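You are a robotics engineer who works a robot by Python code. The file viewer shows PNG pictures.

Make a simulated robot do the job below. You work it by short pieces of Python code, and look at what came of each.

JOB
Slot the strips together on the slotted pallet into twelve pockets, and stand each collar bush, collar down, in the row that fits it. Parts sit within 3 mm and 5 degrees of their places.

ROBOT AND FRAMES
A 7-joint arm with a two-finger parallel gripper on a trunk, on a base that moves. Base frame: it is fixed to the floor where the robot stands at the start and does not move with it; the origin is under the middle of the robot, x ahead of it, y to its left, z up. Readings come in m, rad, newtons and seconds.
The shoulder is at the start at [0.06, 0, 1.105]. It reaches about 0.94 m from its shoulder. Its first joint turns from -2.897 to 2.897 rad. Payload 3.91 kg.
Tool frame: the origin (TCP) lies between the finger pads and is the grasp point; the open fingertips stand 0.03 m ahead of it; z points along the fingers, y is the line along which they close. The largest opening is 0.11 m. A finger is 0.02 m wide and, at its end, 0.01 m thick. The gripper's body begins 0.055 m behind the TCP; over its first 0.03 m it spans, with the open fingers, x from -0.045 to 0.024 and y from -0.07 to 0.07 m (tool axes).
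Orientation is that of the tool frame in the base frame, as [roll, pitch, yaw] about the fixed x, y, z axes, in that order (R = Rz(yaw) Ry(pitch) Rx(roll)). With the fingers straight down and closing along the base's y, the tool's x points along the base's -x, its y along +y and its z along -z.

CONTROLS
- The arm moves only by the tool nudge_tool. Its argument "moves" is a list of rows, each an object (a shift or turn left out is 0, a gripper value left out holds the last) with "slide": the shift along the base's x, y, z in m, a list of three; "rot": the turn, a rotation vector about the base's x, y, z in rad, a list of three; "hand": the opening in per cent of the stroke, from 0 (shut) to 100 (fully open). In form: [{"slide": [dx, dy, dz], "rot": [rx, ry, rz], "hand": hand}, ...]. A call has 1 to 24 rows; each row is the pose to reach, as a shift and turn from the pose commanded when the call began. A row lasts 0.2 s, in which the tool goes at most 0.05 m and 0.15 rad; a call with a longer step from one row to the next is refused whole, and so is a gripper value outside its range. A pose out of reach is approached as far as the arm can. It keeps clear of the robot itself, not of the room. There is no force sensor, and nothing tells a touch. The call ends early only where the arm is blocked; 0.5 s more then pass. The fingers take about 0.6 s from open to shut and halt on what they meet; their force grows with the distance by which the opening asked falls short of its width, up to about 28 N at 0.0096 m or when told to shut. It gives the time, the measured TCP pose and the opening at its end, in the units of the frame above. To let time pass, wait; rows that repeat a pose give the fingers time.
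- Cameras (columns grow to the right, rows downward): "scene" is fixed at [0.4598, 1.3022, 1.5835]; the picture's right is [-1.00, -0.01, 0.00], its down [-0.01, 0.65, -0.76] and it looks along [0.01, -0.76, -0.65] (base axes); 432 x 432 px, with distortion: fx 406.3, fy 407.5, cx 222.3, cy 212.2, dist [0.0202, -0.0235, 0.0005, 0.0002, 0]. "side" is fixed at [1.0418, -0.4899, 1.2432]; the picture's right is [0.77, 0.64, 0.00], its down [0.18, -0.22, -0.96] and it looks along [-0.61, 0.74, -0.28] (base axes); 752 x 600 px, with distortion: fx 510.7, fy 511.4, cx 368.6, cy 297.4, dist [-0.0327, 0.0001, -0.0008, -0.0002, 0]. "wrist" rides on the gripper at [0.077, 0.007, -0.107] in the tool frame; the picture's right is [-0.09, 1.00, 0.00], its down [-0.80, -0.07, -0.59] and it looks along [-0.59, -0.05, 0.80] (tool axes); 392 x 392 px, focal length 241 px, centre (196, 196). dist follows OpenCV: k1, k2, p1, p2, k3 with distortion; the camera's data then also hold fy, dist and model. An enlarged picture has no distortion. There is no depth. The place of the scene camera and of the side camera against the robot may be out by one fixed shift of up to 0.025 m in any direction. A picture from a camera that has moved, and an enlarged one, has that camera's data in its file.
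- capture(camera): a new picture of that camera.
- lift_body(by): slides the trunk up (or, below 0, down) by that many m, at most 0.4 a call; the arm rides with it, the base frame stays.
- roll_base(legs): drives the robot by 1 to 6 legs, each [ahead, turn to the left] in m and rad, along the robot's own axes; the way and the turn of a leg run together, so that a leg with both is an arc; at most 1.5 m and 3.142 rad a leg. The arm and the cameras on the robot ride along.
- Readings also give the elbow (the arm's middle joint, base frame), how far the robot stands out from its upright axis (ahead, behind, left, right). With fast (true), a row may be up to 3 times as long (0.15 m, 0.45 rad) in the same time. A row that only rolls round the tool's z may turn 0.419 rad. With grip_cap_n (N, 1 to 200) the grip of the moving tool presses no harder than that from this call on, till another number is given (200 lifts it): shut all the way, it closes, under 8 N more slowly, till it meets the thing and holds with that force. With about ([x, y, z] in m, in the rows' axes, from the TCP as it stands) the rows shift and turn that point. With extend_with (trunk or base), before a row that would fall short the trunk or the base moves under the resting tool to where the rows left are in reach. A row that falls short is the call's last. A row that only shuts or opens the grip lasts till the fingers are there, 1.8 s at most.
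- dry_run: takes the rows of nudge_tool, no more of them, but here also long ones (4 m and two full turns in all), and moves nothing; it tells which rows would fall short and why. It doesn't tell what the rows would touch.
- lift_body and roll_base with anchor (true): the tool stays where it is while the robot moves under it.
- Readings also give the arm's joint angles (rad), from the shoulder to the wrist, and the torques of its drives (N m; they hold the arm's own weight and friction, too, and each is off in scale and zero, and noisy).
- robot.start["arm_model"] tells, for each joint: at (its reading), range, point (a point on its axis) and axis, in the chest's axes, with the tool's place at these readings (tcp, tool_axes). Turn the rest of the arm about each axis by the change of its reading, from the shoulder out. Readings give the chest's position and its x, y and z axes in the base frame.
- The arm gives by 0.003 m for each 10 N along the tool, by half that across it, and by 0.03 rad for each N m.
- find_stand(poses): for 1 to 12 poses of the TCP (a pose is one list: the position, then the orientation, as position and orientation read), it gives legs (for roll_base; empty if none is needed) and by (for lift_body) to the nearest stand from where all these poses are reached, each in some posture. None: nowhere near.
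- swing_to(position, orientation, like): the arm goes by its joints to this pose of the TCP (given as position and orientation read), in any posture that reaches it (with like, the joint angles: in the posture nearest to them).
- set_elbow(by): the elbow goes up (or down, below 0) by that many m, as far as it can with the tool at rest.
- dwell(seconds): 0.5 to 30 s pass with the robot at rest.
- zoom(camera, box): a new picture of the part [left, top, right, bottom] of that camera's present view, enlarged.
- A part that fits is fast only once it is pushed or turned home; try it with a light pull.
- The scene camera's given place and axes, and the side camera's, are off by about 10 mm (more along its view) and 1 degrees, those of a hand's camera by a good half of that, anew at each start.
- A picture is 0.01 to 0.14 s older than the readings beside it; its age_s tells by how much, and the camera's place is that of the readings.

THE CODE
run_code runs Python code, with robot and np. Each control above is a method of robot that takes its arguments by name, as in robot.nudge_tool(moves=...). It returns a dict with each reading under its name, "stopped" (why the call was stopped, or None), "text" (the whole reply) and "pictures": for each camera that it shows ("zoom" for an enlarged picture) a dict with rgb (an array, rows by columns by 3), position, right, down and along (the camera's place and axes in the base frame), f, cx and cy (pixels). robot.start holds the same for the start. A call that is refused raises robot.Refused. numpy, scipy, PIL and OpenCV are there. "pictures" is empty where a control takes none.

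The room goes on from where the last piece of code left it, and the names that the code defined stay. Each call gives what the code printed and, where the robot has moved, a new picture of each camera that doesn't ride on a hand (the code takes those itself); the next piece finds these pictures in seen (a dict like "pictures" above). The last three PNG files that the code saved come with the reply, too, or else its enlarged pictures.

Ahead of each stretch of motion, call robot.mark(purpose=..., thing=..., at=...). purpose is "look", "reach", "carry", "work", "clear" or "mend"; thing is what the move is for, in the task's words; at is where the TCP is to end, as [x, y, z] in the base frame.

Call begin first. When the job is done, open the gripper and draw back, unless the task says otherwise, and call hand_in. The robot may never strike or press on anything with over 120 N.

Request:
begin()

```text
The code runs in /workdir/runs/start0.
t: 0.0
position: [0.0274, 0.3357, 1.1383]
orientation: [3.141, -0.001, 3.141]
opening: 0.11
joint angles: [-1.637, -0.058, 0.024, 2.157, 0.002, 1.042, 1.66]
joint torques: [-0.09, -7.57, -0.05, -8.08, 0.01, 0.02, 0.03]
elbow: [0.059, 0.0169, 1.485]
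trunk travel left (down, up): [-0.55, 0.06]
robot x, y, heading: [0.0016, 0.0011, -0.002]
stands out: [0.25, 0.25, 0.406, 0.258]
chest position: [-0.0001, -0.0001, 1.105]
chest axes: [[1.0, 0.0, 0.0], [0.0, 1.0, -0.0002], [0.0, 0.0002, 1.0]]
at 0 s; pictures: scene, side
```

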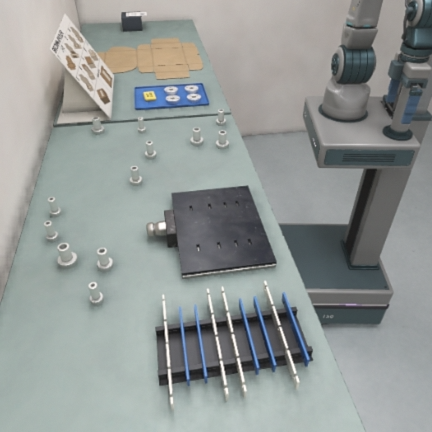

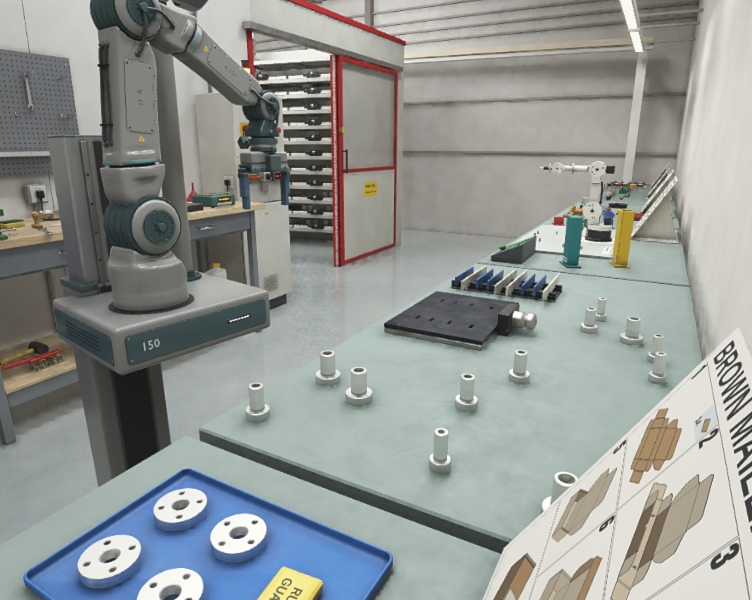

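```python
import numpy as np, cv2
from PIL import Image
print(robot.start.keys())
for k,v in robot.start.items():
    if k not in('pictures',): print(k, v)
for c,p in robot.start['pictures'].items():
    print(c,{k:v for k,v in p.items() if k!='rgb'})
def save(p,name,scale=1):
    im=Image.fromarray(p['rgb'] if isinstance(p,dict) else p)
    if scale!=1: im=im.resize((int(im.width*scale),int(im.height*scale)),Image.LANCZOS)
    im.save(name)
Z={}
r=robot.zoom(camera='scene',box=[140,170,290,290]);Z['pal']=r['pictures']['zoom'];print(r['text'])
save(Z['pal'],'a.png')
r=robot.zoom(camera='scene',box=[145,265,325,425]);Z['rack']=r['pictures']['zoom']
save(Z['rack'],'b.png')
r=robot.zoom(camera='side',box=[370,250,580,360]);Z['spal']=r['pictures']['zoom']
save(Z['spal'],'c.png')
for k,p in Z.items(): print(k,p['rgb'].shape,{k:v for k,v in p.items() if k!='rgb'})
```

```text
dict_keys(['stopped', 'text', 't', 'position', 'orientation', 'opening', 'joint angles', 'joint torques', 'elbow', 'trunk travel left (down, up)', 'robot x, y, heading', 'stands out', 'chest position', 'chest axes', 'pictures', 'arm_model'])
stopped None
text t: 0.0
position: [0.0274, 0.3357, 1.1383]
orientation: [3.141, -0.001, 3.141]
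opening: 0.11
joint angles: [-1.637, -0.058, 0.024, 2.157, 0.002, 1.042, 1.66]
joint torques: [-0.09, -7.57, -0.05, -8.08, 0.01, 0.02, 0.03]
elbow: [0.059, 0.0169, 1.485]
trunk travel left (down, up): [-0.55, 0.06]
robot x, y, heading: [0.0016, 0.0011, -0.002]
stands out: [0.25, 0.25, 0.406, 0.258]
chest position: [-0.0001, -0.0001, 1.105]
chest axes: [[1.0, 0.0, 0.0], [0.0, 1.0, -0.0002], [0.0, 0.0002, 1.0]]
t 0.0
position [0.0274, 0.3357, 1.1383]
orientation [3.141, -0.001, 3.141]
opening 0.11
joint angles [-1.637, -0.058, 0.024, 2.157, 0.002, 1.042, 1.66]
joint torques [-0.09, -7.57, -0.05, -8.08, 0.01, 0.02, 0.03]
elbow [0.059, 0.0169, 1.485]
trunk travel left (down, up) [-0.55, 0.06]
robot x, y, heading [0.0016, 0.0011, -0.002]
stands out [0.25, 0.25, 0.406, 0.258]
chest position [-0.0001, -0.0001, 1.105]
chest axes [[1.0, 0.0, 0.0], [0.0, 1.0, -0.0002], [0.0, 0.0002, 1.0]]
arm_model {'at': [-1.6366, -0.05794, 0.02513, 2.15723, 0.00192, 1.04266, 1.66068], 'range': [[-2.86234, 2.86234], [-1.46608, 2.05949], [-2.56563, 2.56563], [0.03491, 2.56563], [-2.86234, 2.86234], [-2.00713, 2.00713], [-3.00197, 3.00197]], 'point': [[0.06, -0.0002, -0.1599], [0.06, -0.0002, 0.0001], [0.0605, -0.0068, 0.1139], [0.0581, 0.0154, 0.3816], [0.0476, 0.1307, 0.3578], [0.0291, 0.3354, 0.2379], [0.0291, 0.3354, 0.1679]], 'axis': [[0.0, 0.0002, -1.0], [-0.9978, -0.0657, 0.0], [0.0038, -0.058, 0.9983], [-0.9959, -0.0906, -0.0014], [-0.0776, 0.8602, -0.504], [-0.996, -0.0897, 0.0002], [-0.0002, 0.0, -1.0]], 'slides': [False, False, False, False, False, False, False], 'tcp': [0.0291, 0.3354, 0.0329], 'tool_axes': [[-1.0, 0.0, 0.0002], [0.0, 1.0, 0.0], [-0.0002, 0.0, -1.0]]}
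scene {'position': array([0.4598, 1.3022, 1.5835]), 'right': array([-0.9999, -0.0123,  0.    ]), 'down': array([-0.008 ,  0.6514, -0.7587]), 'along': array([ 0.0094, -0.7586, -0.6515]), 'f': 406.3, 'cx': 222.3, 'cy': 212.2, 'fy': 407.5, 'dist': array([ 0.0202, -0.0235,  0.0005,  0.0002,  0.    ]), 'model': 'radial', 'age_s': 0.049}
wrist {'position': array([-0.0479,  0.3429,  1.2437]), 'right': array([ 8.740e-02,  9.962e-01, -2.000e-04]), 'down': array([ 0.8009, -0.0702,  0.5947]), 'along': array([ 0.5924, -0.0521, -0.804 ]), 'f': 241.4, 'cx': 196.0, 'cy': 196.0, 'age_s': 0.046}
side {'position': array([ 1.0418, -0.4899,  1.2432]), 'right': array([0.771 , 0.6369, 0.    ]), 'down': array([ 0.1813, -0.2195, -0.9586]), 'along': array([-0.6105,  0.7391, -0.2847]), 'f': 510.7, 'cx': 368.6, 'cy': 297.4, 'fy': 511.4, 'dist': array([-0.0327,  0.0001, -0.0008, -0.0002,  0.    ]), 'model': 'radial', 'age_s': 0.035}
2.88 times; it has an f, cx and cy of its own
pal (432, 432, 3) {'position': array([0.4598, 1.3022, 1.5835]), 'right': array([-0.9999, -0.0123,  0.    ]), 'down': array([-0.008 ,  0.6514, -0.7587]), 'along': array([ 0.0094, -0.7586, -0.6515]), 'f': 1170.4, 'cx': 236.9, 'cy': 164.8, 'age_s': 0.049}
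rack (432, 432, 3) {'position': array([0.4598, 1.3022, 1.5835]), 'right': array([-0.9999, -0.0123,  0.    ]), 'down': array([-0.008 ,  0.6514, -0.7587]), 'along': array([ 0.0094, -0.7586, -0.6515]), 'f': 976.6, 'cx': 185.5, 'cy': -101.0, 'age_s': 0.049}
spal (599, 752, 3) {'position': array([ 1.0418, -0.4899,  1.2432]), 'right': array([0.771 , 0.6369, 0.    ]), 'down': array([ 0.1813, -0.2195, -0.9586]), 'along': array([-0.6105,  0.7391, -0.2847]), 'f': 1816.7, 'cx': -5.2, 'cy': 271.9, 'age_s': 0.035}
at 0 s; pictures: a.png, b.png, c.png
```

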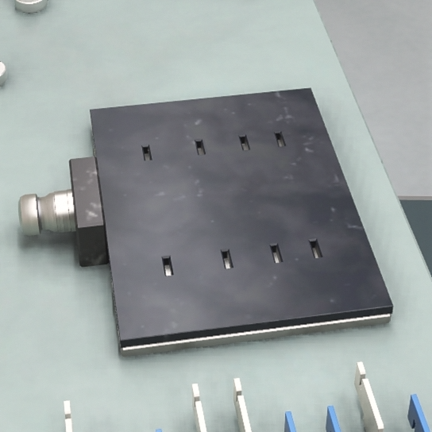

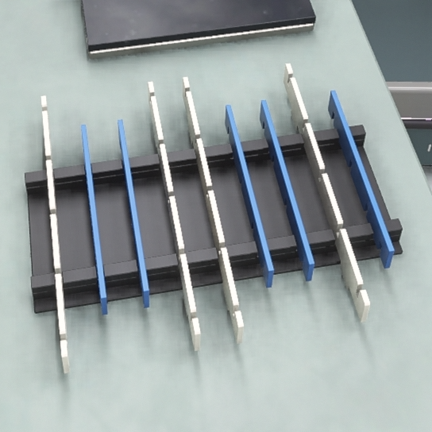

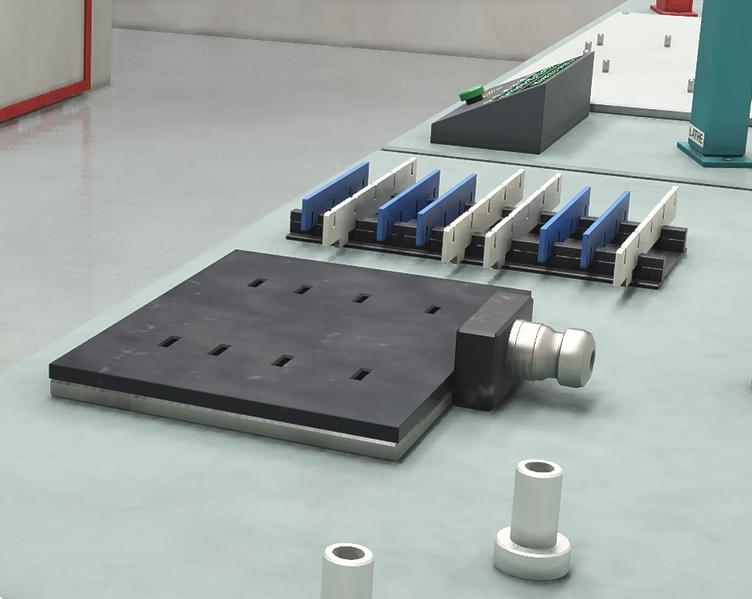

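```python
def zoom(cam,box,name=None,scale=1):
    r=robot.zoom(camera=cam,box=box);p=r['pictures']['zoom']
    if name: save(p,name,scale)
    return p
Z['sr1']=zoom('side',[445,245,510,305],'a.png',1.3)
Z['sr2']=zoom('side',[500,250,570,310],'b.png',1.3)
Z['r1']=zoom('scene',[240,275,320,395],'c.png',2)
```

```text
at 0 s; pictures: a.png, b.png, c.png
```

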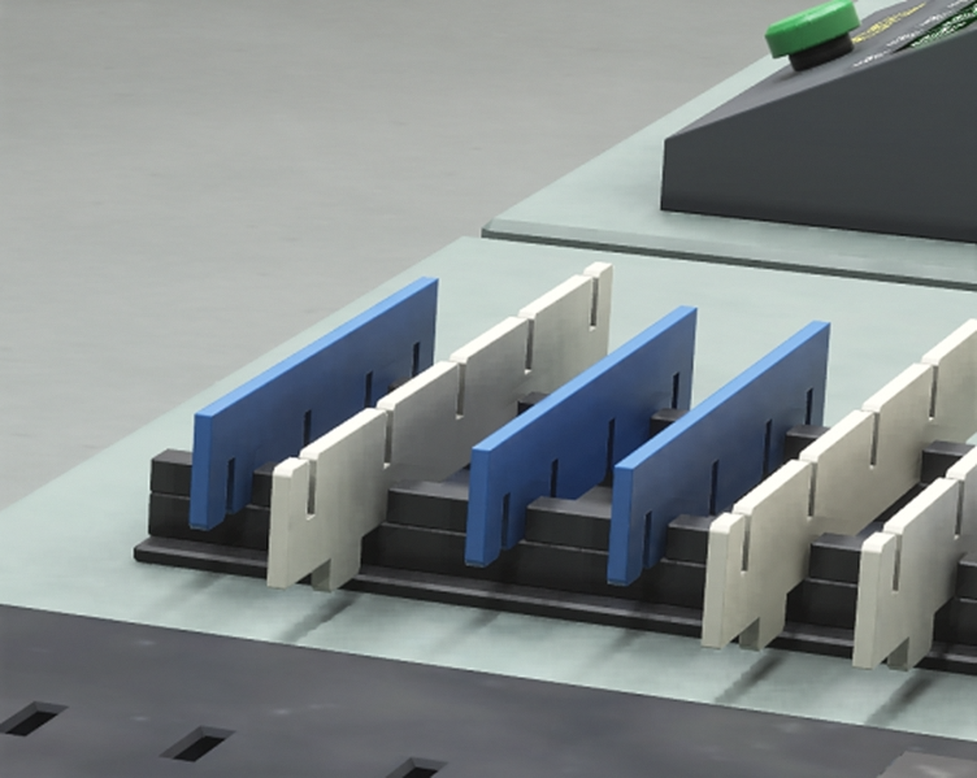

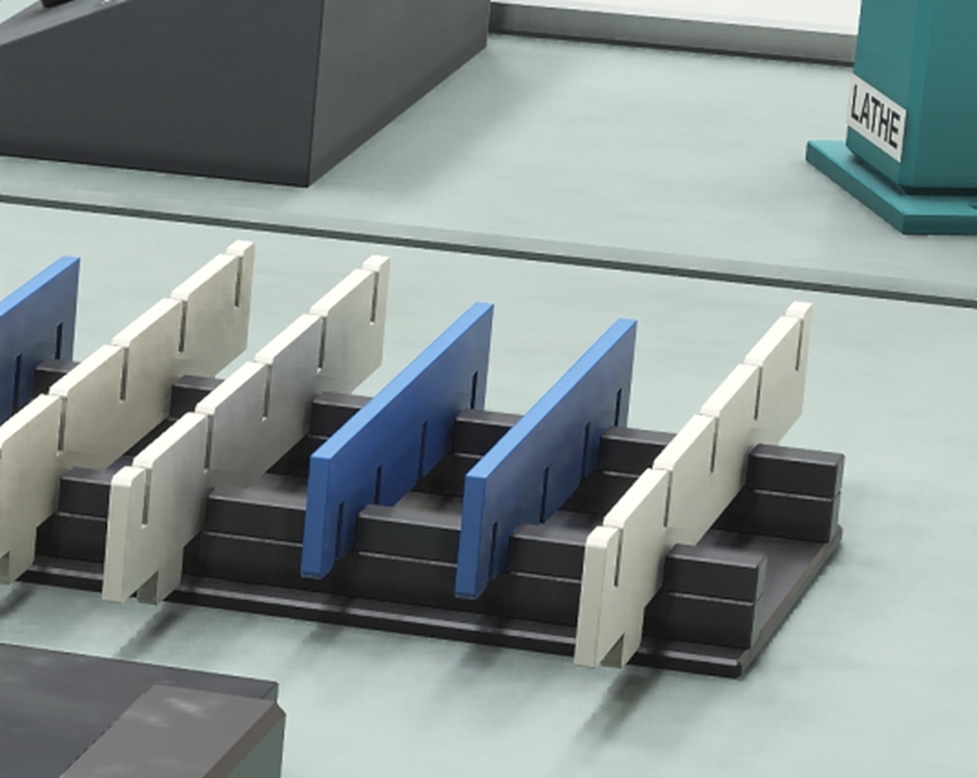

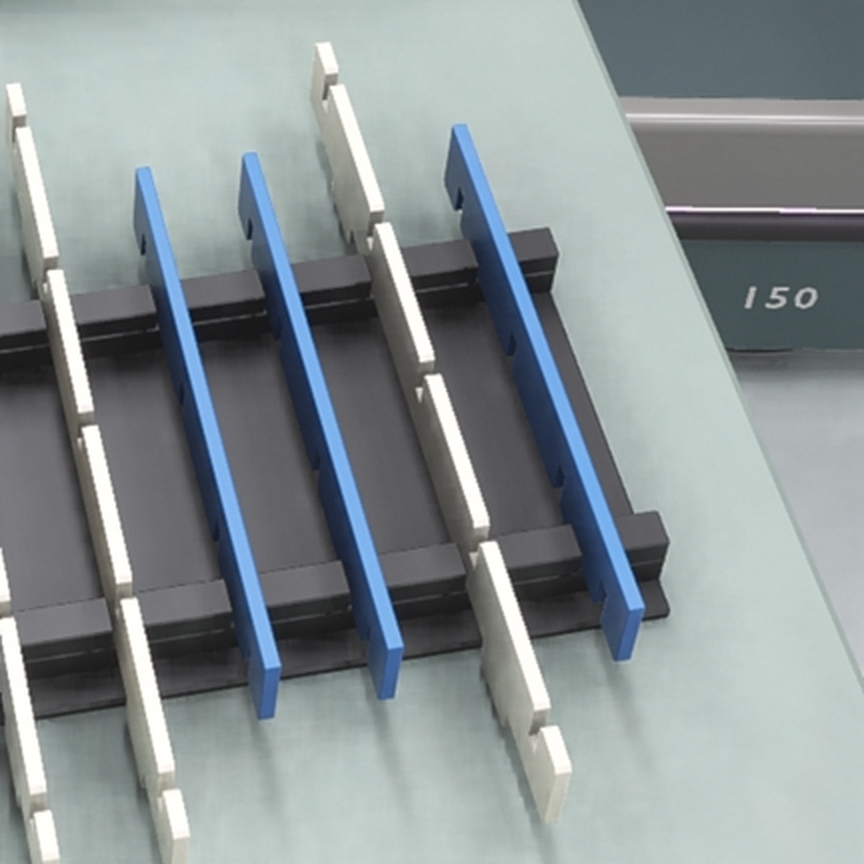

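```python
Z['b1']=zoom('scene',[80,100,240,200],'a.png',2)
Z['b2']=zoom('scene',[25,190,145,310],'b.png',2)
Z['g']=zoom('side',[215,110,315,220],'c.png',1.3)
```

```text
at 0 s; pictures: a.png, b.png, c.png
```

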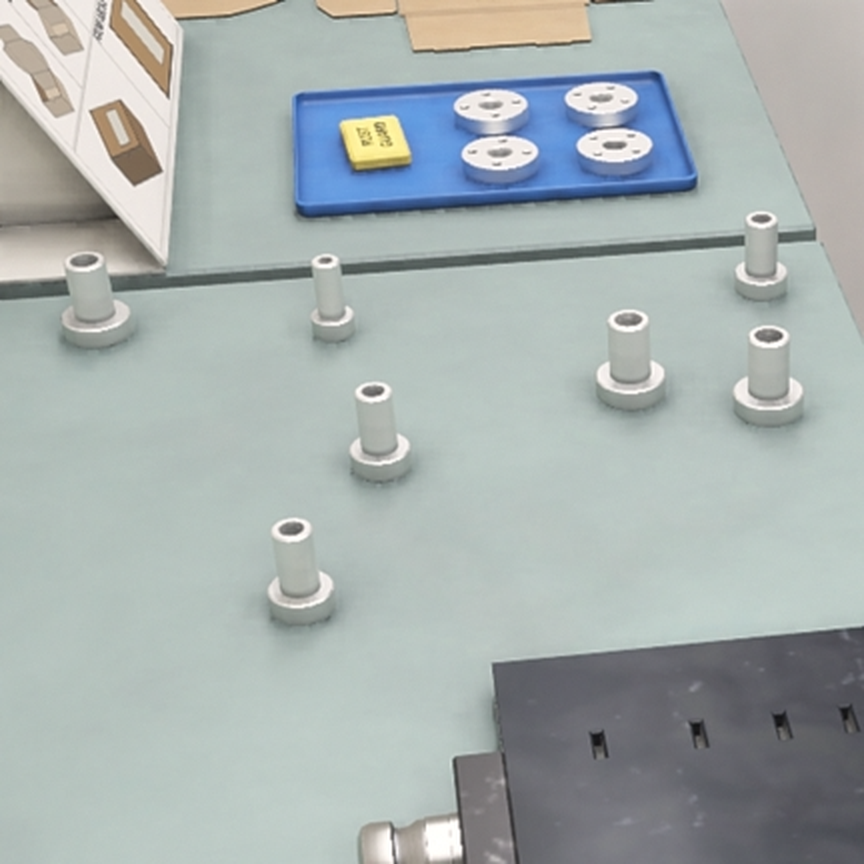

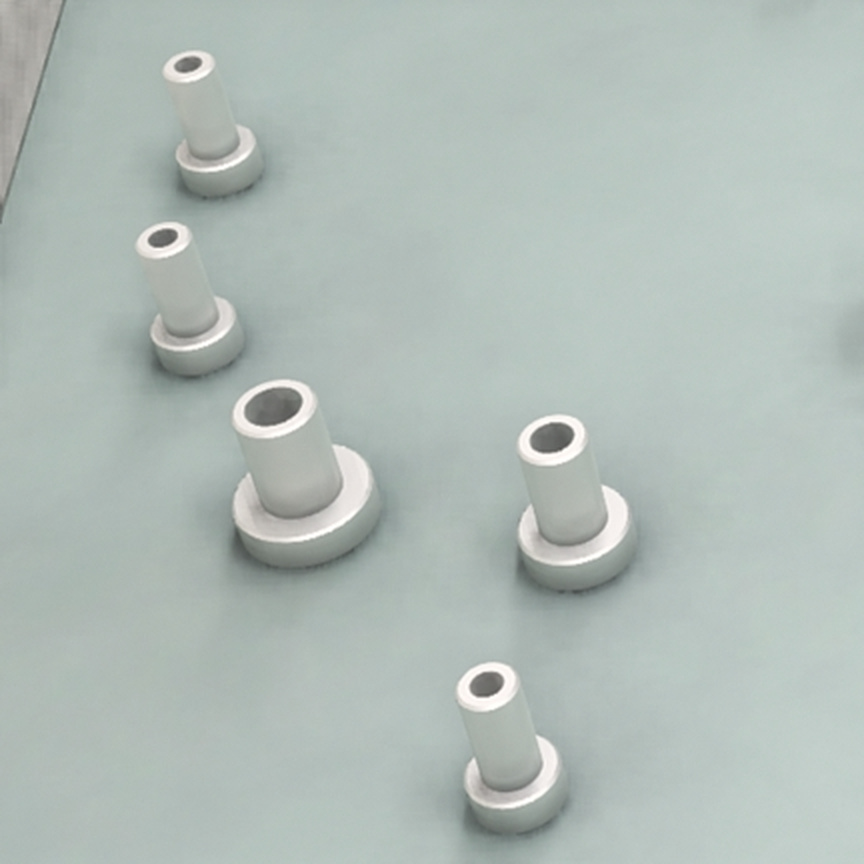

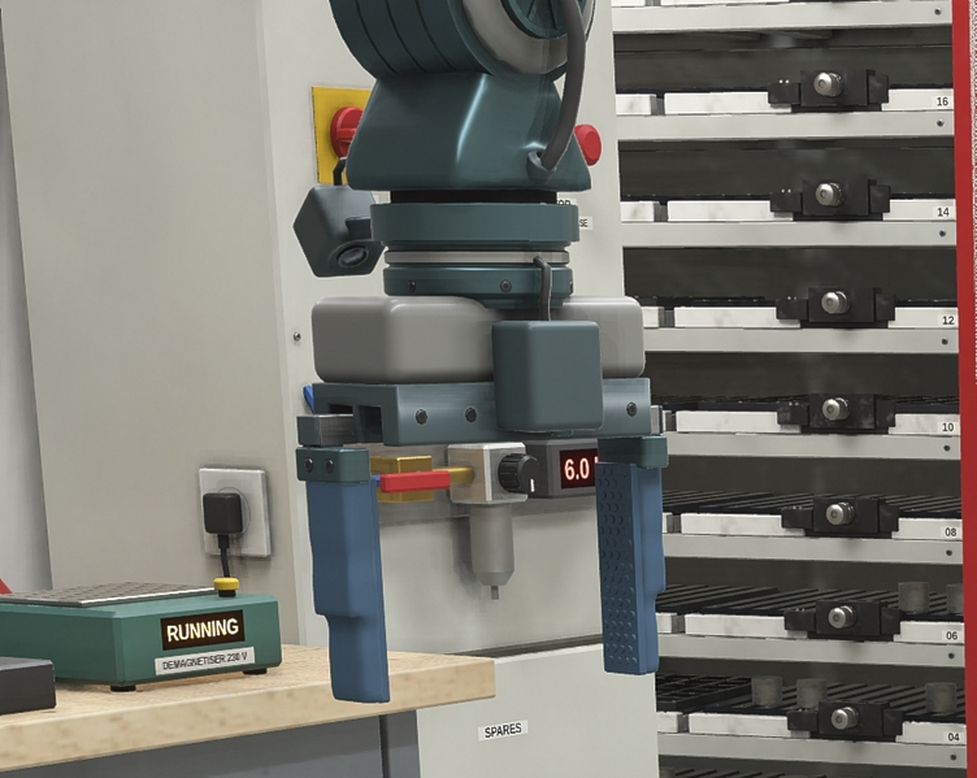

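```python
Z['sb1']=zoom('side',[235,330,385,430],'a.png',1.3)
Z['sb2']=zoom('side',[565,280,685,390],'b.png',1.3)
r=robot.capture(camera='wrist');W0=r['pictures']['wrist'];save(W0,'c.png',2);print(r['text'])
```

```text
taken
at 0 s; pictures: a.png, b.png, c.png
```

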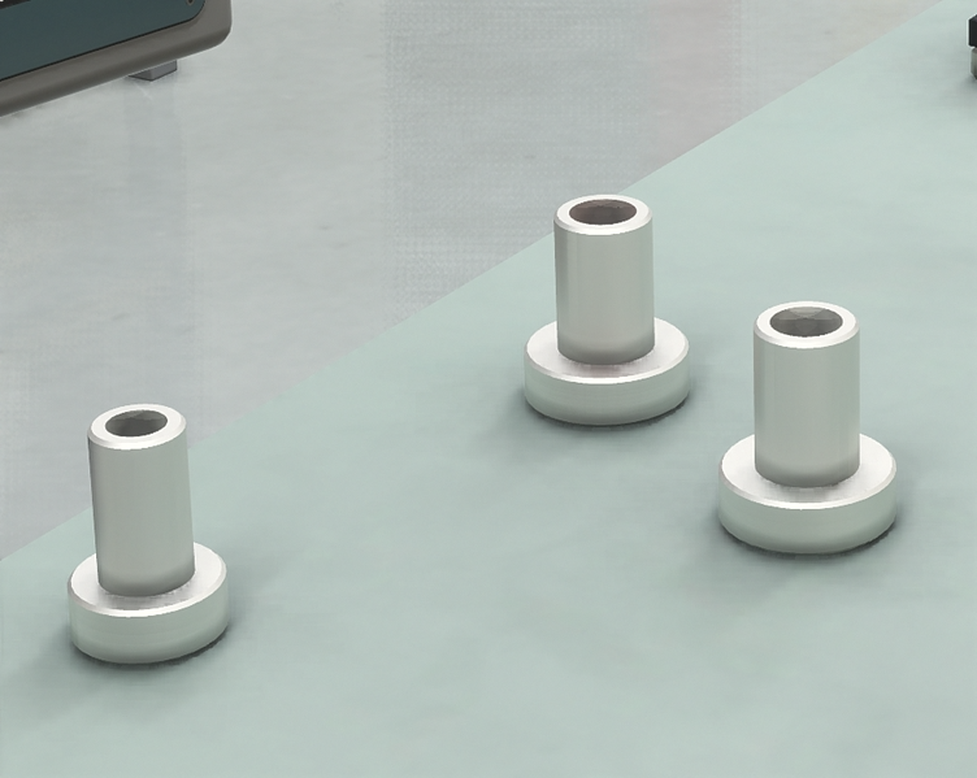

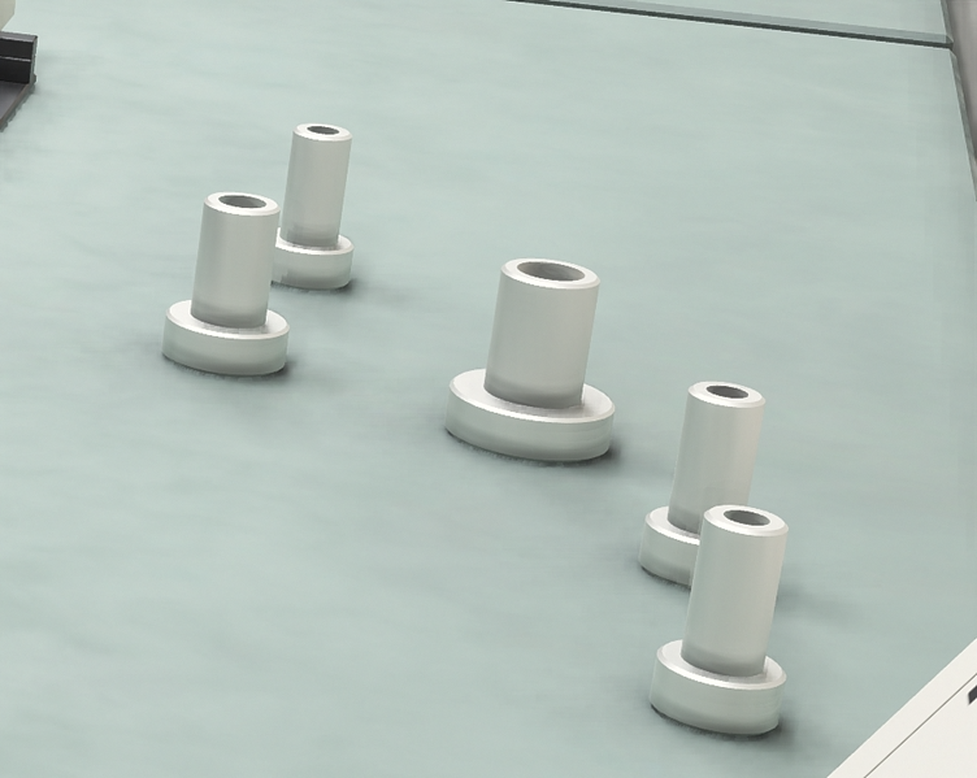

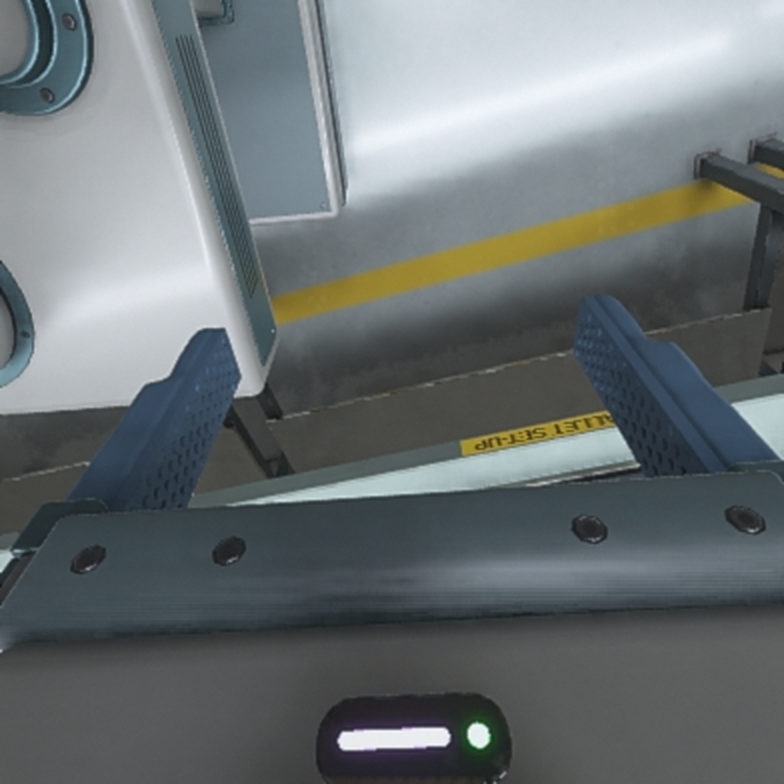

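```python
from scipy.spatial.transform import Rotation as Rot
from scipy.optimize import least_squares
def camR(p):
    M=np.array([p['right'],p['down'],p['along']],float)
    U,S,Vt=np.linalg.svd(M);return U@Vt
def ray(p,uv):
    d=np.array([(uv[0]-p['cx'])/p['f'],(uv[1]-p['cy'])/p.get('fy',p['f']),1.])
    d=camR(p).T@d
    return np.array(p['position'],float),d/np.linalg.norm(d)
def proj(p,X):
    X=np.atleast_2d(X);q=(X-p['position'])@camR(p).T
    return np.c_[p['cx']+p['f']*q[:,0]/q[:,2],p['cy']+p.get('fy',p['f'])*q[:,1]/q[:,2]]
def tri(rs):
    A=np.zeros((3,3));b=np.zeros(3)
    for o,d in rs:
        M=np.eye(3)-np.outer(d,d);A+=M;b+=M@o
    X=np.linalg.solve(A,b)
    return X,[np.linalg.norm(np.cross(X-o,d)) for o,d in rs]
def onz(p,uv,z):
    o,d=ray(p,uv);return o+d*(z-o[2])/d[2]
np.set_printoptions(precision=4,suppress=True,linewidth=150)
# slots: scene zoom 'pal', side zoom 'spal'
sc=[(279.5,139.5),(244,143),(200,147),(146.5,152.5),(316,248.5),(276.5,253),(226.5,259),(167.5,266)]
sd=[(169,342),(219,350),(283,360.5),(360,374),(257,282.5),(302,289),(361,298.5),(433,309.5)]
for a,b in zip(sc,sd): print(tri([ray(Z['pal'],a),ray(Z['spal'],b)]))
print('corners')
for a,b in zip([(311,88),(90,110),(392.5,305),(120,341)],[(50,364),(399,428),(237,250),(531,291)]): print(tri([ray(Z['pal'],a),ray(Z['spal'],b)]))
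print('bushes')
h=lambda uv,s:(np.array(uv)+.5)/s-.5
for a,b in zip([(761,218),(768,335),(628,319)],[(137,423),(603,211),(806,321)]): print(tri([ray(Z['b1'],h(a,2)),ray(Z['sb1'],h(b,1.3))]))
for a,b in zip([(188,64),(163,237),(273,406),(552,437),(486,684)],[(746,517),(726,392),(551,271),(241,202),(322,130)]): print(tri([ray(Z['b2'],h(a,2)),ray(Z['sb2'],h(b,1.3))]))
print('strips')
for a,b in zip([(459,126),(322,44),(250,154),(143,169),(633,608),(561,769),(394,646),(271,667)],[(203,414),(283,462),(481,448),(625,466),(430,279),(604,263),(689,307),(822,322)]): print(tri([ray(Z['r1'],h(a,2)),ray(Z['sr1'],h(b,1.3))]))
```

```text
(array([0.4281, 0.4303, 0.8687]), [np.float64(0.0017866112994252992), np.float64(0.00178661129942531)])
(array([0.4621, 0.4365, 0.8691]), [np.float64(0.0019276482736711722), np.float64(0.0019276482736711594)])
(array([0.504 , 0.4439, 0.8696]), [np.float64(0.0018048264118038487), np.float64(0.0018048264118038745)])
(array([0.5537, 0.4522, 0.8696]), [np.float64(0.0026096016459195297), np.float64(0.002609601645919627)])
(array([0.3999, 0.5799, 0.8688]), [np.float64(0.0004198871702315345), np.float64(0.00041988717023163833)])
(array([0.4337, 0.5856, 0.869 ]), [np.float64(0.0009816098379387516), np.float64(0.0009816098379384682)])
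(array([0.4763, 0.5929, 0.8686]), [np.float64(0.0013151070540824684), np.float64(0.001315107054082374)])
(array([0.5262, 0.6019, 0.8686]), [np.float64(0.0015493736573487856), np.float64(0.0015493736573488099)])
corners
(array([0.3952, 0.3481, 0.8689]), [np.float64(0.0013910182200138437), np.float64(0.0013910182200139324)])
(array([0.6141, 0.3872, 0.8694]), [np.float64(0.00292535999944189), np.float64(0.002925359999441814)])
(array([0.3406, 0.6456, 0.8683]), [np.float64(0.0008155486627781879), np.float64(0.0008155486627781414)])
(array([0.5592, 0.6857, 0.8684]), [np.float64(0.001665802895339123), np.float64(0.0016658028953390814)])
bushes
(array([ 0.479 , -0.0662,  0.9012]), [np.float64(0.004104972427636545), np.float64(0.004104972427636455)])
(array([0.4726, 0.0922, 0.901 ]), [np.float64(0.003401678279186824), np.float64(0.0034016782791869353)])
(array([0.56  , 0.0736, 0.9013]), [np.float64(0.003936245819787926), np.float64(0.0039362458197877955)])
(array([0.9209, 0.461 , 0.9026]), [np.float64(0.005237121306934581), np.float64(0.005237121306934601)])
(array([0.8985, 0.5553, 0.9021]), [np.float64(0.005048027228915119), np.float64(0.005048027228915425)])
(array([0.8367, 0.635 , 0.9015]), [np.float64(0.00432168423436604), np.float64(0.004321684234366233)])
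(array([0.7443, 0.6463, 0.9006]), [np.float64(0.003529733101921401), np.float64(0.003529733101921412)])
(array([0.74  , 0.747 , 0.9003]), [np.float64(0.003435748895164629), np.float64(0.00343574889516463)])
strips
(array([0.3359, 0.752 , 0.8864]), [np.float64(0.0006748450321375256), np.float64(0.0006748450321375114)])
(array([0.3737, 0.7218, 0.8875]), [np.float64(0.00013580914593692265), np.float64(0.00013580914593682325)])
(array([0.3979, 0.763 , 0.8866]), [np.float64(0.00040693696062627833), np.float64(0.00040693696062631796)])
(array([0.4291, 0.7686, 0.8866]), [np.float64(0.0001574294174747037), np.float64(0.0001574294174746133)])
(array([0.3076, 0.9054, 0.8854]), [np.float64(0.0014037301538400938), np.float64(0.0014037301538399989)])
(array([0.3314, 0.9481, 0.8851]), [np.float64(0.0013180187634055603), np.float64(0.0013180187634056141)])
(array([0.3695, 0.9165, 0.8856]), [np.float64(0.001155723047051872), np.float64(0.0011557230470518795)])
(array([0.4006, 0.9222, 0.8855]), [np.float64(0.0007643302683018478), np.float64(0.0007643302683018257)])
at 0 s; pictures: none, as the robot has not moved
```

```python
Z['sb3']=zoom('side',[420,340,600,520],'a.png',1.3)
Z['robot']=zoom('scene',[260,80,432,340],'b.png',2)
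Z['srobot']=zoom('side',[30,240,330,540],'c.png',1.3)
```

```text
at 0 s; pictures: a.png, b.png, c.png
```

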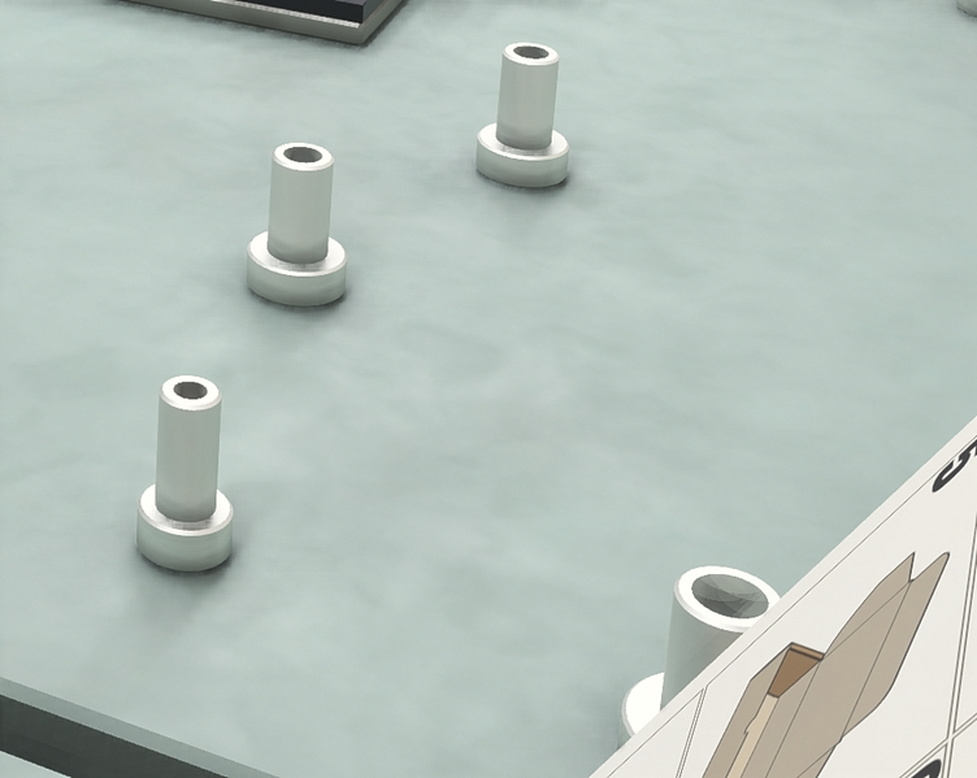

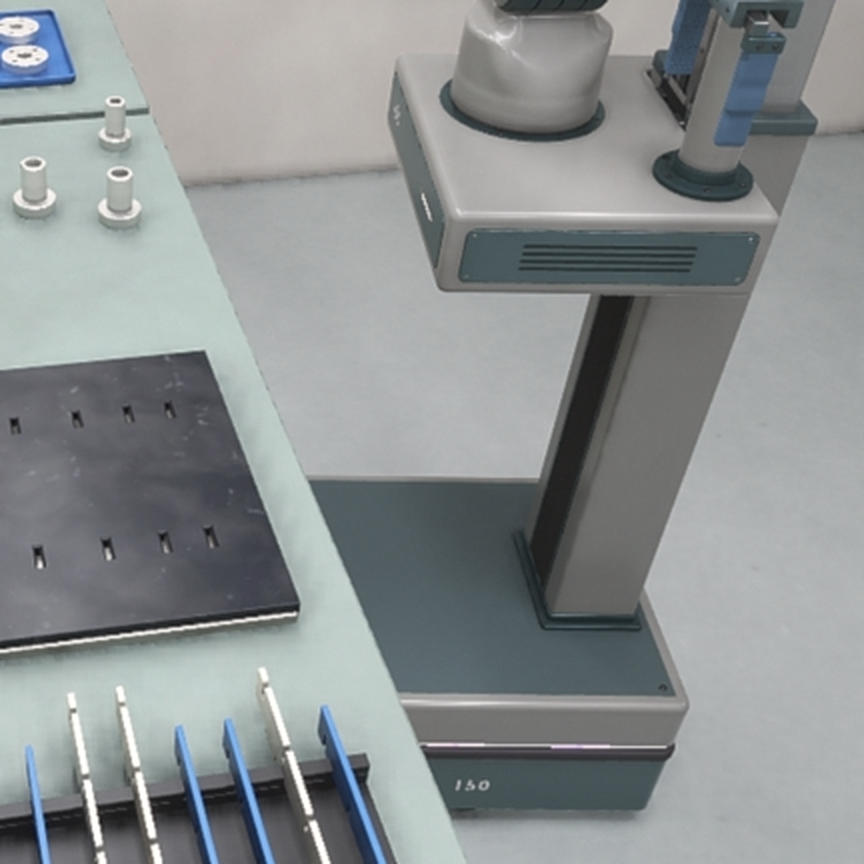

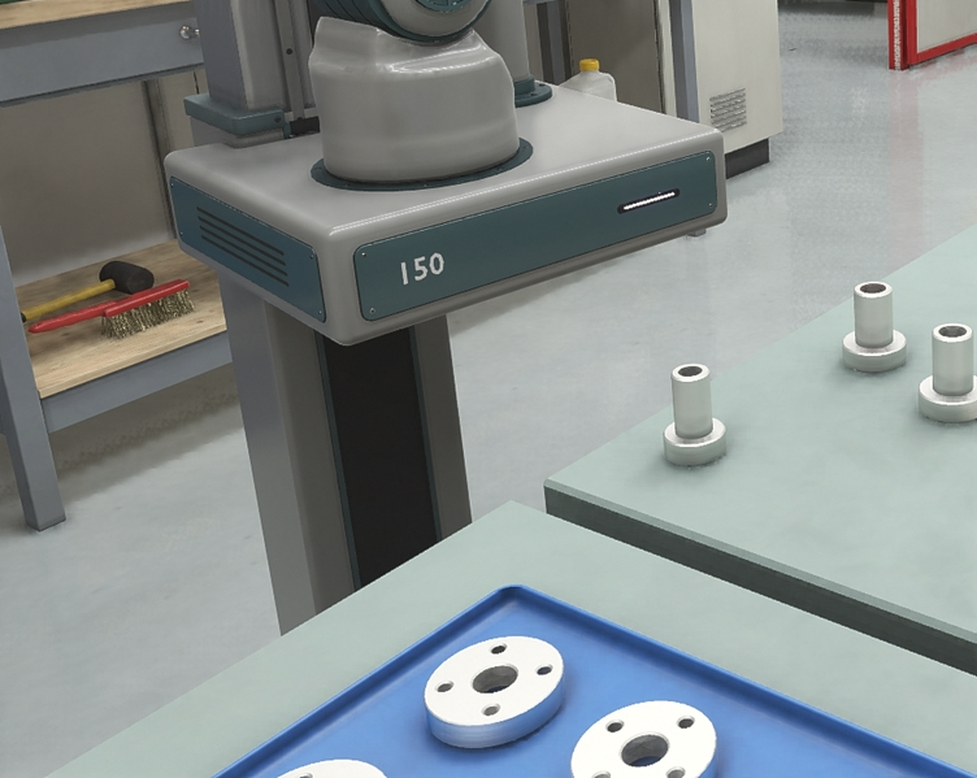

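```python
BU=[]
for a,b in zip([(761,218),(768,335),(628,319)],[(137,423),(603,211),(806,321)]): BU.append(tri([ray(Z['b1'],h(a,2)),ray(Z['sb1'],h(b,1.3))])[0])
for a,b in zip([(326,260),(373,390),(291,528),(86,260)],[(190,390),(303,155),(531,52),(729,595)]): BU.append(tri([ray(Z['b1'],h(a,2)),ray(Z['sb3'],h(b,1.3))])[0])
for a,b in zip([(188,64),(163,237),(273,406),(552,437),(486,684)],[(746,517),(726,392),(551,271),(241,202),(322,130)]): BU.append(tri([ray(Z['b2'],h(a,2)),ray(Z['sb2'],h(b,1.3))])[0])
BU=np.array(BU)
th=np.arctan2(0.3872-0.3481,0.6141-0.3952);print(np.degrees(th))
Rz=lambda a:Rot.from_euler('z',a).as_matrix()
T=Rz(th)
print(np.c_[BU,BU@T])
print('pallet',np.array([[0.3952,0.3481,.869],[0.5592,0.6857,.869]])@T)
print('edge')
for uv in [(151,114),(306,480),(466,863)]:
    X=onz(Z['robot'],h(uv,2),0.846);print(X,X@T)
print(tri([ray(Z['robot'],h((151,114),2)),ray(Z['srobot'],h((545,482),1.3))]))
print('chest corners')
print(tri([ray(Z['robot'],h((399,60),2)),ray(Z['srobot'],h((333,232),1.3))]))
print(tri([ray(Z['robot'],h((450,215),2)),ray(Z['srobot'],h((722,131),1.3))]))
print(tri([ray(Z['robot'],h((440,288),2)),ray(Z['srobot'],h((726,220),1.3))]))
print('strips',np.array([[0.3359, 0.752 , 0.8864],[0.3076, 0.9054, 0.8854],[0.3737, 0.7218, 0.8875],[0.3314, 0.9481, 0.8851]])@T)
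# table underside from wrist
for uv in [(270,420),(700,315)]:
    for z in (0.1,0.2,0.3): print(z,onz(W0,h(uv,2),z)@T)
for uv in [(280,310),(690,195)]: print('line',onz(W0,h(uv,2),0)@T)
for uv in [(285,478),(765,375)]: print('leg foot',onz(W0,h(uv,2),0)@T)
for uv in [(200,495),(780,380)]: print('edge',onz(W0,h(uv,2),0.815)@T)
```

```text
10.12738937067933
[[ 0.479  -0.0662  0.9012  0.4599 -0.1494  0.9012]
 [ 0.4726  0.0922  0.901   0.4814  0.0076  0.901 ]
 [ 0.56    0.0736  0.9013  0.5642 -0.026   0.9013]
 [ 0.7598  0.0008  0.9021  0.7481 -0.1328  0.9021]
 [ 0.7058  0.1633  0.9018  0.7235  0.0366  0.9018]
 [ 0.7288  0.309   0.9017  0.7718  0.1761  0.9017]
 [ 0.9142  0.0067  0.9024  0.9011 -0.1542  0.9024]
 [ 0.9209  0.461   0.9026  0.9876  0.2919  0.9026]
 [ 0.8985  0.5553  0.9021  0.9822  0.3887  0.9021]
 [ 0.8367  0.635   0.9015  0.9353  0.478   0.9015]
 [ 0.7443  0.6463  0.9006  0.8463  0.5053  0.9006]
 [ 0.74    0.747   0.9003  0.8599  0.6053  0.9003]]
pallet [[0.4503 0.2732 0.869 ]
 [0.6711 0.5767 0.869 ]]
edge
[ 0.4415 -0.136   0.846 ] [ 0.4107 -0.2115  0.846 ]
[0.3197 0.4914 0.846 ] [0.4012 0.4276 0.846 ]
[0.2537 0.8384 0.846 ] [0.3972 0.7807 0.846 ]
(array([ 0.4385, -0.1413,  0.8473]), [np.float64(0.00470374301605118), np.float64(0.004703743016051131)])
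chest corners
(array([ 0.1645, -0.1221,  0.9267]), [np.float64(0.006305196377720637), np.float64(0.006305196377720592)])
(array([0.168 , 0.2159, 0.9292]), [np.float64(0.002757624441043605), np.float64(0.0027576244410434997)])
(array([0.1653, 0.2156, 0.8467]), [np.float64(0.0012643467937924983), np.float64(0.0012643467937924096)])
strips [[0.4629 0.6812 0.8864]
 [0.462  0.8372 0.8854]
 [0.4948 0.6448 0.8875]
 [0.4929 0.8751 0.8851]]
0.1 [ 0.8329 -0.2664  0.1   ]
0.2 [ 0.7612 -0.2129  0.2   ]
0.3 [ 0.6895 -0.1594  0.3   ]
0.1 [0.7961 0.9728 0.1   ]
0.2 [0.7276 0.918  0.2   ]
0.3 [0.6592 0.8632 0.3   ]
line [ 0.5358 -0.1272  0.    ]
line [0.5089 0.9697 0.    ]
leg foot [ 1.1761 -0.3796  0.    ]
leg foot [1.139  1.2451 0.    ]
edge [ 0.4146 -0.0241  0.815 ]
edge [0.4126 0.6728 0.815 ]
at 0 s; pictures: none, as the robot has not moved
```

```python
Z['gs']=zoom('scene',[360,60,432,132],'a.png',2)
Z['gw']=zoom('wrist',[90,40,392,300],'b.png',2.3)
Z['gd']=zoom('side',[225,155,305,220],'c.png',1.3)
tips=np.array([[0.0291+sx*0.01,0.3354+sy*0.055,1.1379-0.03] for sy in(-1,1) for sx in (-1,1)])
print(tips)
print((proj(Z['gs'],tips)+.5)*2-.5)
print((proj(Z['gd'],tips)+.5)*1.3-.5)
print((proj(W0,tips)+.5)*2-.5)
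```

```text
[[0.0191 0.2804 1.1079]
 [0.0391 0.2804 1.1079]
 [0.0191 0.3904 1.1079]
 [0.0391 0.3904 1.1079]]
[[400.4266 459.6127]
 [309.5105 459.124 ]
 [565.5298 697.1489]
 [466.9778 696.5747]]
[[256.7341 590.2632]
 [318.8177 597.2275]
 [671.6527 547.1917]
 [733.7508 553.3168]]
[[213.5633 320.421 ]
 [231.6395 372.7919]
 [567.9446 292.1413]
 [560.1425 348.5268]]
at 0 s; pictures: a.png, b.png, c.png
```

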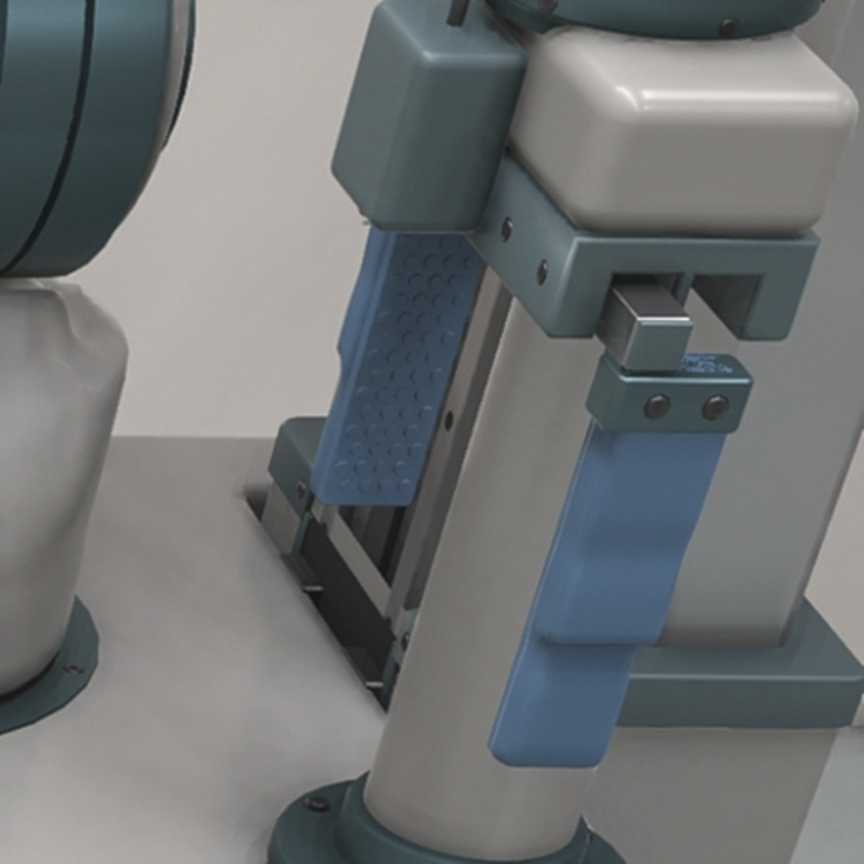

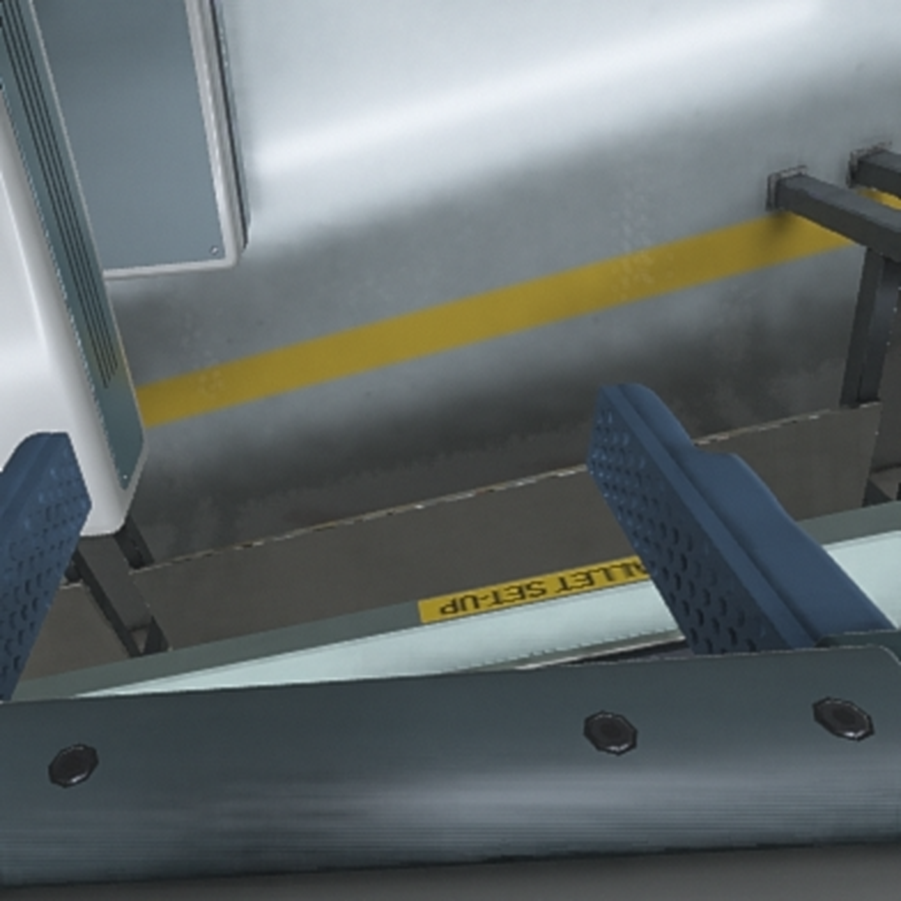

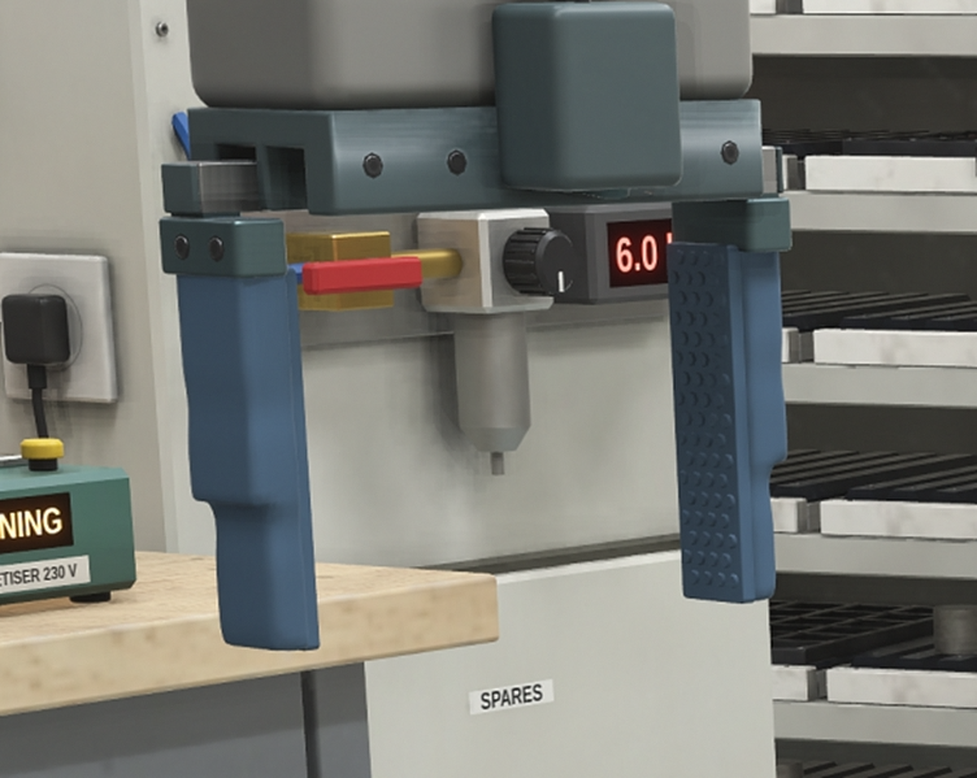

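```python
FO=[] # (scene pic,uv, side pic,uv)
for a,b in zip(sc,sd): FO.append((Z['pal'],a,Z['spal'],b))
for a,b in zip([(311,88),(90,110),(392.5,305),(120,341)],[(50,364),(399,428),(237,250),(531,291)]): FO.append((Z['pal'],a,Z['spal'],b))
for a,b in zip([(761,218),(768,335),(628,319)],[(137,423),(603,211),(806,321)]): FO.append((Z['b1'],h(a,2),Z['sb1'],h(b,1.3)))
for a,b in zip([(326,260),(373,390),(291,528),(86,260)],[(190,390),(303,155),(531,52),(729,595)]): FO.append((Z['b1'],h(a,2),Z['sb3'],h(b,1.3)))
for a,b in zip([(188,64),(163,237),(273,406),(552,437),(486,684)],[(746,517),(726,392),(551,271),(241,202),(322,130)]): FO.append((Z['b2'],h(a,2),Z['sb2'],h(b,1.3)))
for a,b in zip([(459,126),(322,44),(250,154),(143,169),(633,608),(561,769),(394,646),(271,667)],[(203,414),(283,462),(481,448),(625,466),(430,279),(604,263),(689,307),(822,322)]): FO.append((Z['r1'],h(a,2),Z['sr1'],h(b,1.3)))
KN=[(0,Z['gs'],h((410,505),2),tips[0]),(0,Z['gs'],h((318,505),2),tips[1]),(0,Z['gs'],h((487,745),2),tips[3]),
    (1,Z['gd'],h((319,648),1.3),tips[1]),(1,Z['gd'],h((683,596),1.3),tips[2]),(1,Z['gd'],h((746,603),1.3),tips[3])]
def adj(p,d):
    q=dict(p);M=camR(p)@Rot.from_rotvec(d[3:6]).as_matrix().T
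    q['right'],q['down'],q['along']=M;q['position']=np.array(p['position'])+d[:3];return q
def fres(x):
    D=[x[0:6]+np.r_[x[12:15],0,0,0],x[6:12]+np.r_[x[12:15],0,0,0]];r=[];P=[]
    for pa,a,pb,b in FO:
        qa,qb=adj(pa,D[0]),adj(pb,D[1]);X,_=tri([ray(qa,a),ray(qb,b)]);P.append(X)
        r+=list((proj(qa,X)[0]-a)/qa['f']/0.0005)+list((proj(qb,X)[0]-b)/qb['f']/0.0005)
    P=np.array(P)
    r+=list((P[:12,2]-P[:12,2].mean())/0.0005)+list((P[12:24,2]-P[12:24,2].mean())/0.0005)
    for i,p,uv,X in KN: r+=list((proj(adj(p,D[i]),X)[0]-uv)/p['f']/0.001)
    r+=list(x[:12]/np.array([.008]*3+[.012]*3+[.008]*3+[.012]*3))+list(x[12:]/0.012)
    fres.P=P;fres.D=D
    return np.array(r)
s=least_squares(fres,np.zeros(15),x_scale=0.01);print(s.x,s.cost,np.abs(fres(s.x)).max())
FD=fres.D;P=fres.P
th=np.arctan2(*((P[9]-P[8])+(P[11]-P[10]))[1::-1]);print(np.degrees(th));T=Rz(th)
print(np.c_[P,P@T])
for uv in [(151,114),(306,480),(466,863)]:
    X=onz(adj(Z['robot'],FD[0]),h(uv,2),P[12:24,2].mean()-0.055);print(X,X@T)
for a,b in [((399,60),(333,232)),((450,215),(722,131)),((440,288),(726,220))]:
    print(tri([ray(adj(Z['robot'],FD[0]),h(a,2)),ray(adj(Z['srobot'],FD[1]),h(b,1.3))]))
for uv in [(775,190),(860,170),(150,650)]: print('leg foot',onz(Z['gw'],h(uv,2.3),0)@T)
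```

```text
[ 0.002  -0.005  -0.0073 -0.0115  0.0072 -0.0043  0.0007  0.0036  0.0065  0.0042  0.0027  0.0045  0.0061 -0.0031 -0.002 ] 11.224631287805945 1.3498247422999594
10.517096270435799
[[ 0.4291  0.4282  0.8798  0.5     0.3427  0.8798]
 [ 0.4628  0.4345  0.8801  0.5343  0.3428  0.8801]
 [ 0.5044  0.4421  0.8806  0.5766  0.3426  0.8806]
 [ 0.5536  0.4505  0.8804  0.6266  0.3419  0.8804]
 [ 0.4014  0.577   0.8805  0.5     0.494   0.8805]
 [ 0.4349  0.5829  0.8806  0.534   0.4937  0.8806]
 [ 0.4771  0.5904  0.8802  0.5768  0.4934  0.8802]
 [ 0.5264  0.5994  0.8801  0.627   0.4933  0.8801]
 [ 0.3964  0.346   0.8799  0.4529  0.2678  0.8799]
 [ 0.6135  0.3856  0.8798  0.6736  0.2672  0.8798]
 [ 0.3429  0.6419  0.8803  0.4543  0.5685  0.8803]
 [ 0.5591  0.6827  0.8802  0.6743  0.5691  0.8802]
 [ 0.479  -0.0674  0.9111  0.4587 -0.1537  0.9111]
 [ 0.4728  0.091   0.9111  0.4815  0.0032  0.9111]
 [ 0.5598  0.0726  0.9111  0.5636 -0.0307  0.9111]
 [ 0.7591 -0.001   0.9112  0.7461 -0.1395  0.9112]
 [ 0.7049  0.162   0.9111  0.7227  0.0306  0.9111]
 [ 0.7276  0.3076  0.9111  0.7715  0.1696  0.9111]
 [ 0.9132  0.0027  0.9113  0.8984 -0.164   0.9113]
 [ 0.9184  0.4569  0.9112  0.9864  0.2816  0.9112]
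 [ 0.8958  0.5513  0.9111  0.9814  0.3785  0.9111]
 [ 0.834   0.6314  0.9112  0.9353  0.4686  0.9112]
 [ 0.7423  0.6436  0.911   0.8473  0.4973  0.911 ]
 [ 0.7379  0.7435  0.9111  0.8612  0.5963  0.9111]
 [ 0.3387  0.7476  0.8988  0.4695  0.6732  0.8988]
 [ 0.3759  0.718   0.8997  0.5007  0.6373  0.8997]
 [ 0.4     0.7589  0.899   0.5318  0.6731  0.899 ]
 [ 0.4308  0.7646  0.899   0.5631  0.6732  0.899 ]
 [ 0.3114  0.8989  0.8986  0.4703  0.827   0.8986]
 [ 0.3351  0.9411  0.8986  0.5012  0.8641  0.8986]
 [ 0.3725  0.9103  0.899   0.5324  0.827   0.899 ]
 [ 0.4031  0.9161  0.8989  0.5636  0.8271  0.8989]]
[ 0.4383 -0.1469  0.8561] [ 0.4041 -0.2244  0.8561]
[0.3209 0.4857 0.8561] [0.4041 0.419  0.8561]
[0.2582 0.8309 0.8561] [0.4055 0.7698 0.8561]
(array([ 0.1655, -0.1248,  0.9377]), [np.float64(0.00270519501417147), np.float64(0.002705195014171556)])
(array([0.1704, 0.213 , 0.9401]), [np.float64(0.001565502504780752), np.float64(0.0015655025047809138)])
(array([0.1677, 0.2124, 0.8583]), [np.float64(0.0005319608519214023), np.float64(0.0005319608519212871)])
leg foot [0.4501 0.9817 0.    ]
leg foot [0.4549 1.1073 0.    ]
leg foot [ 1.1477 -0.3943  0.    ]
at 0 s; pictures: none, as the robot has not moved
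```

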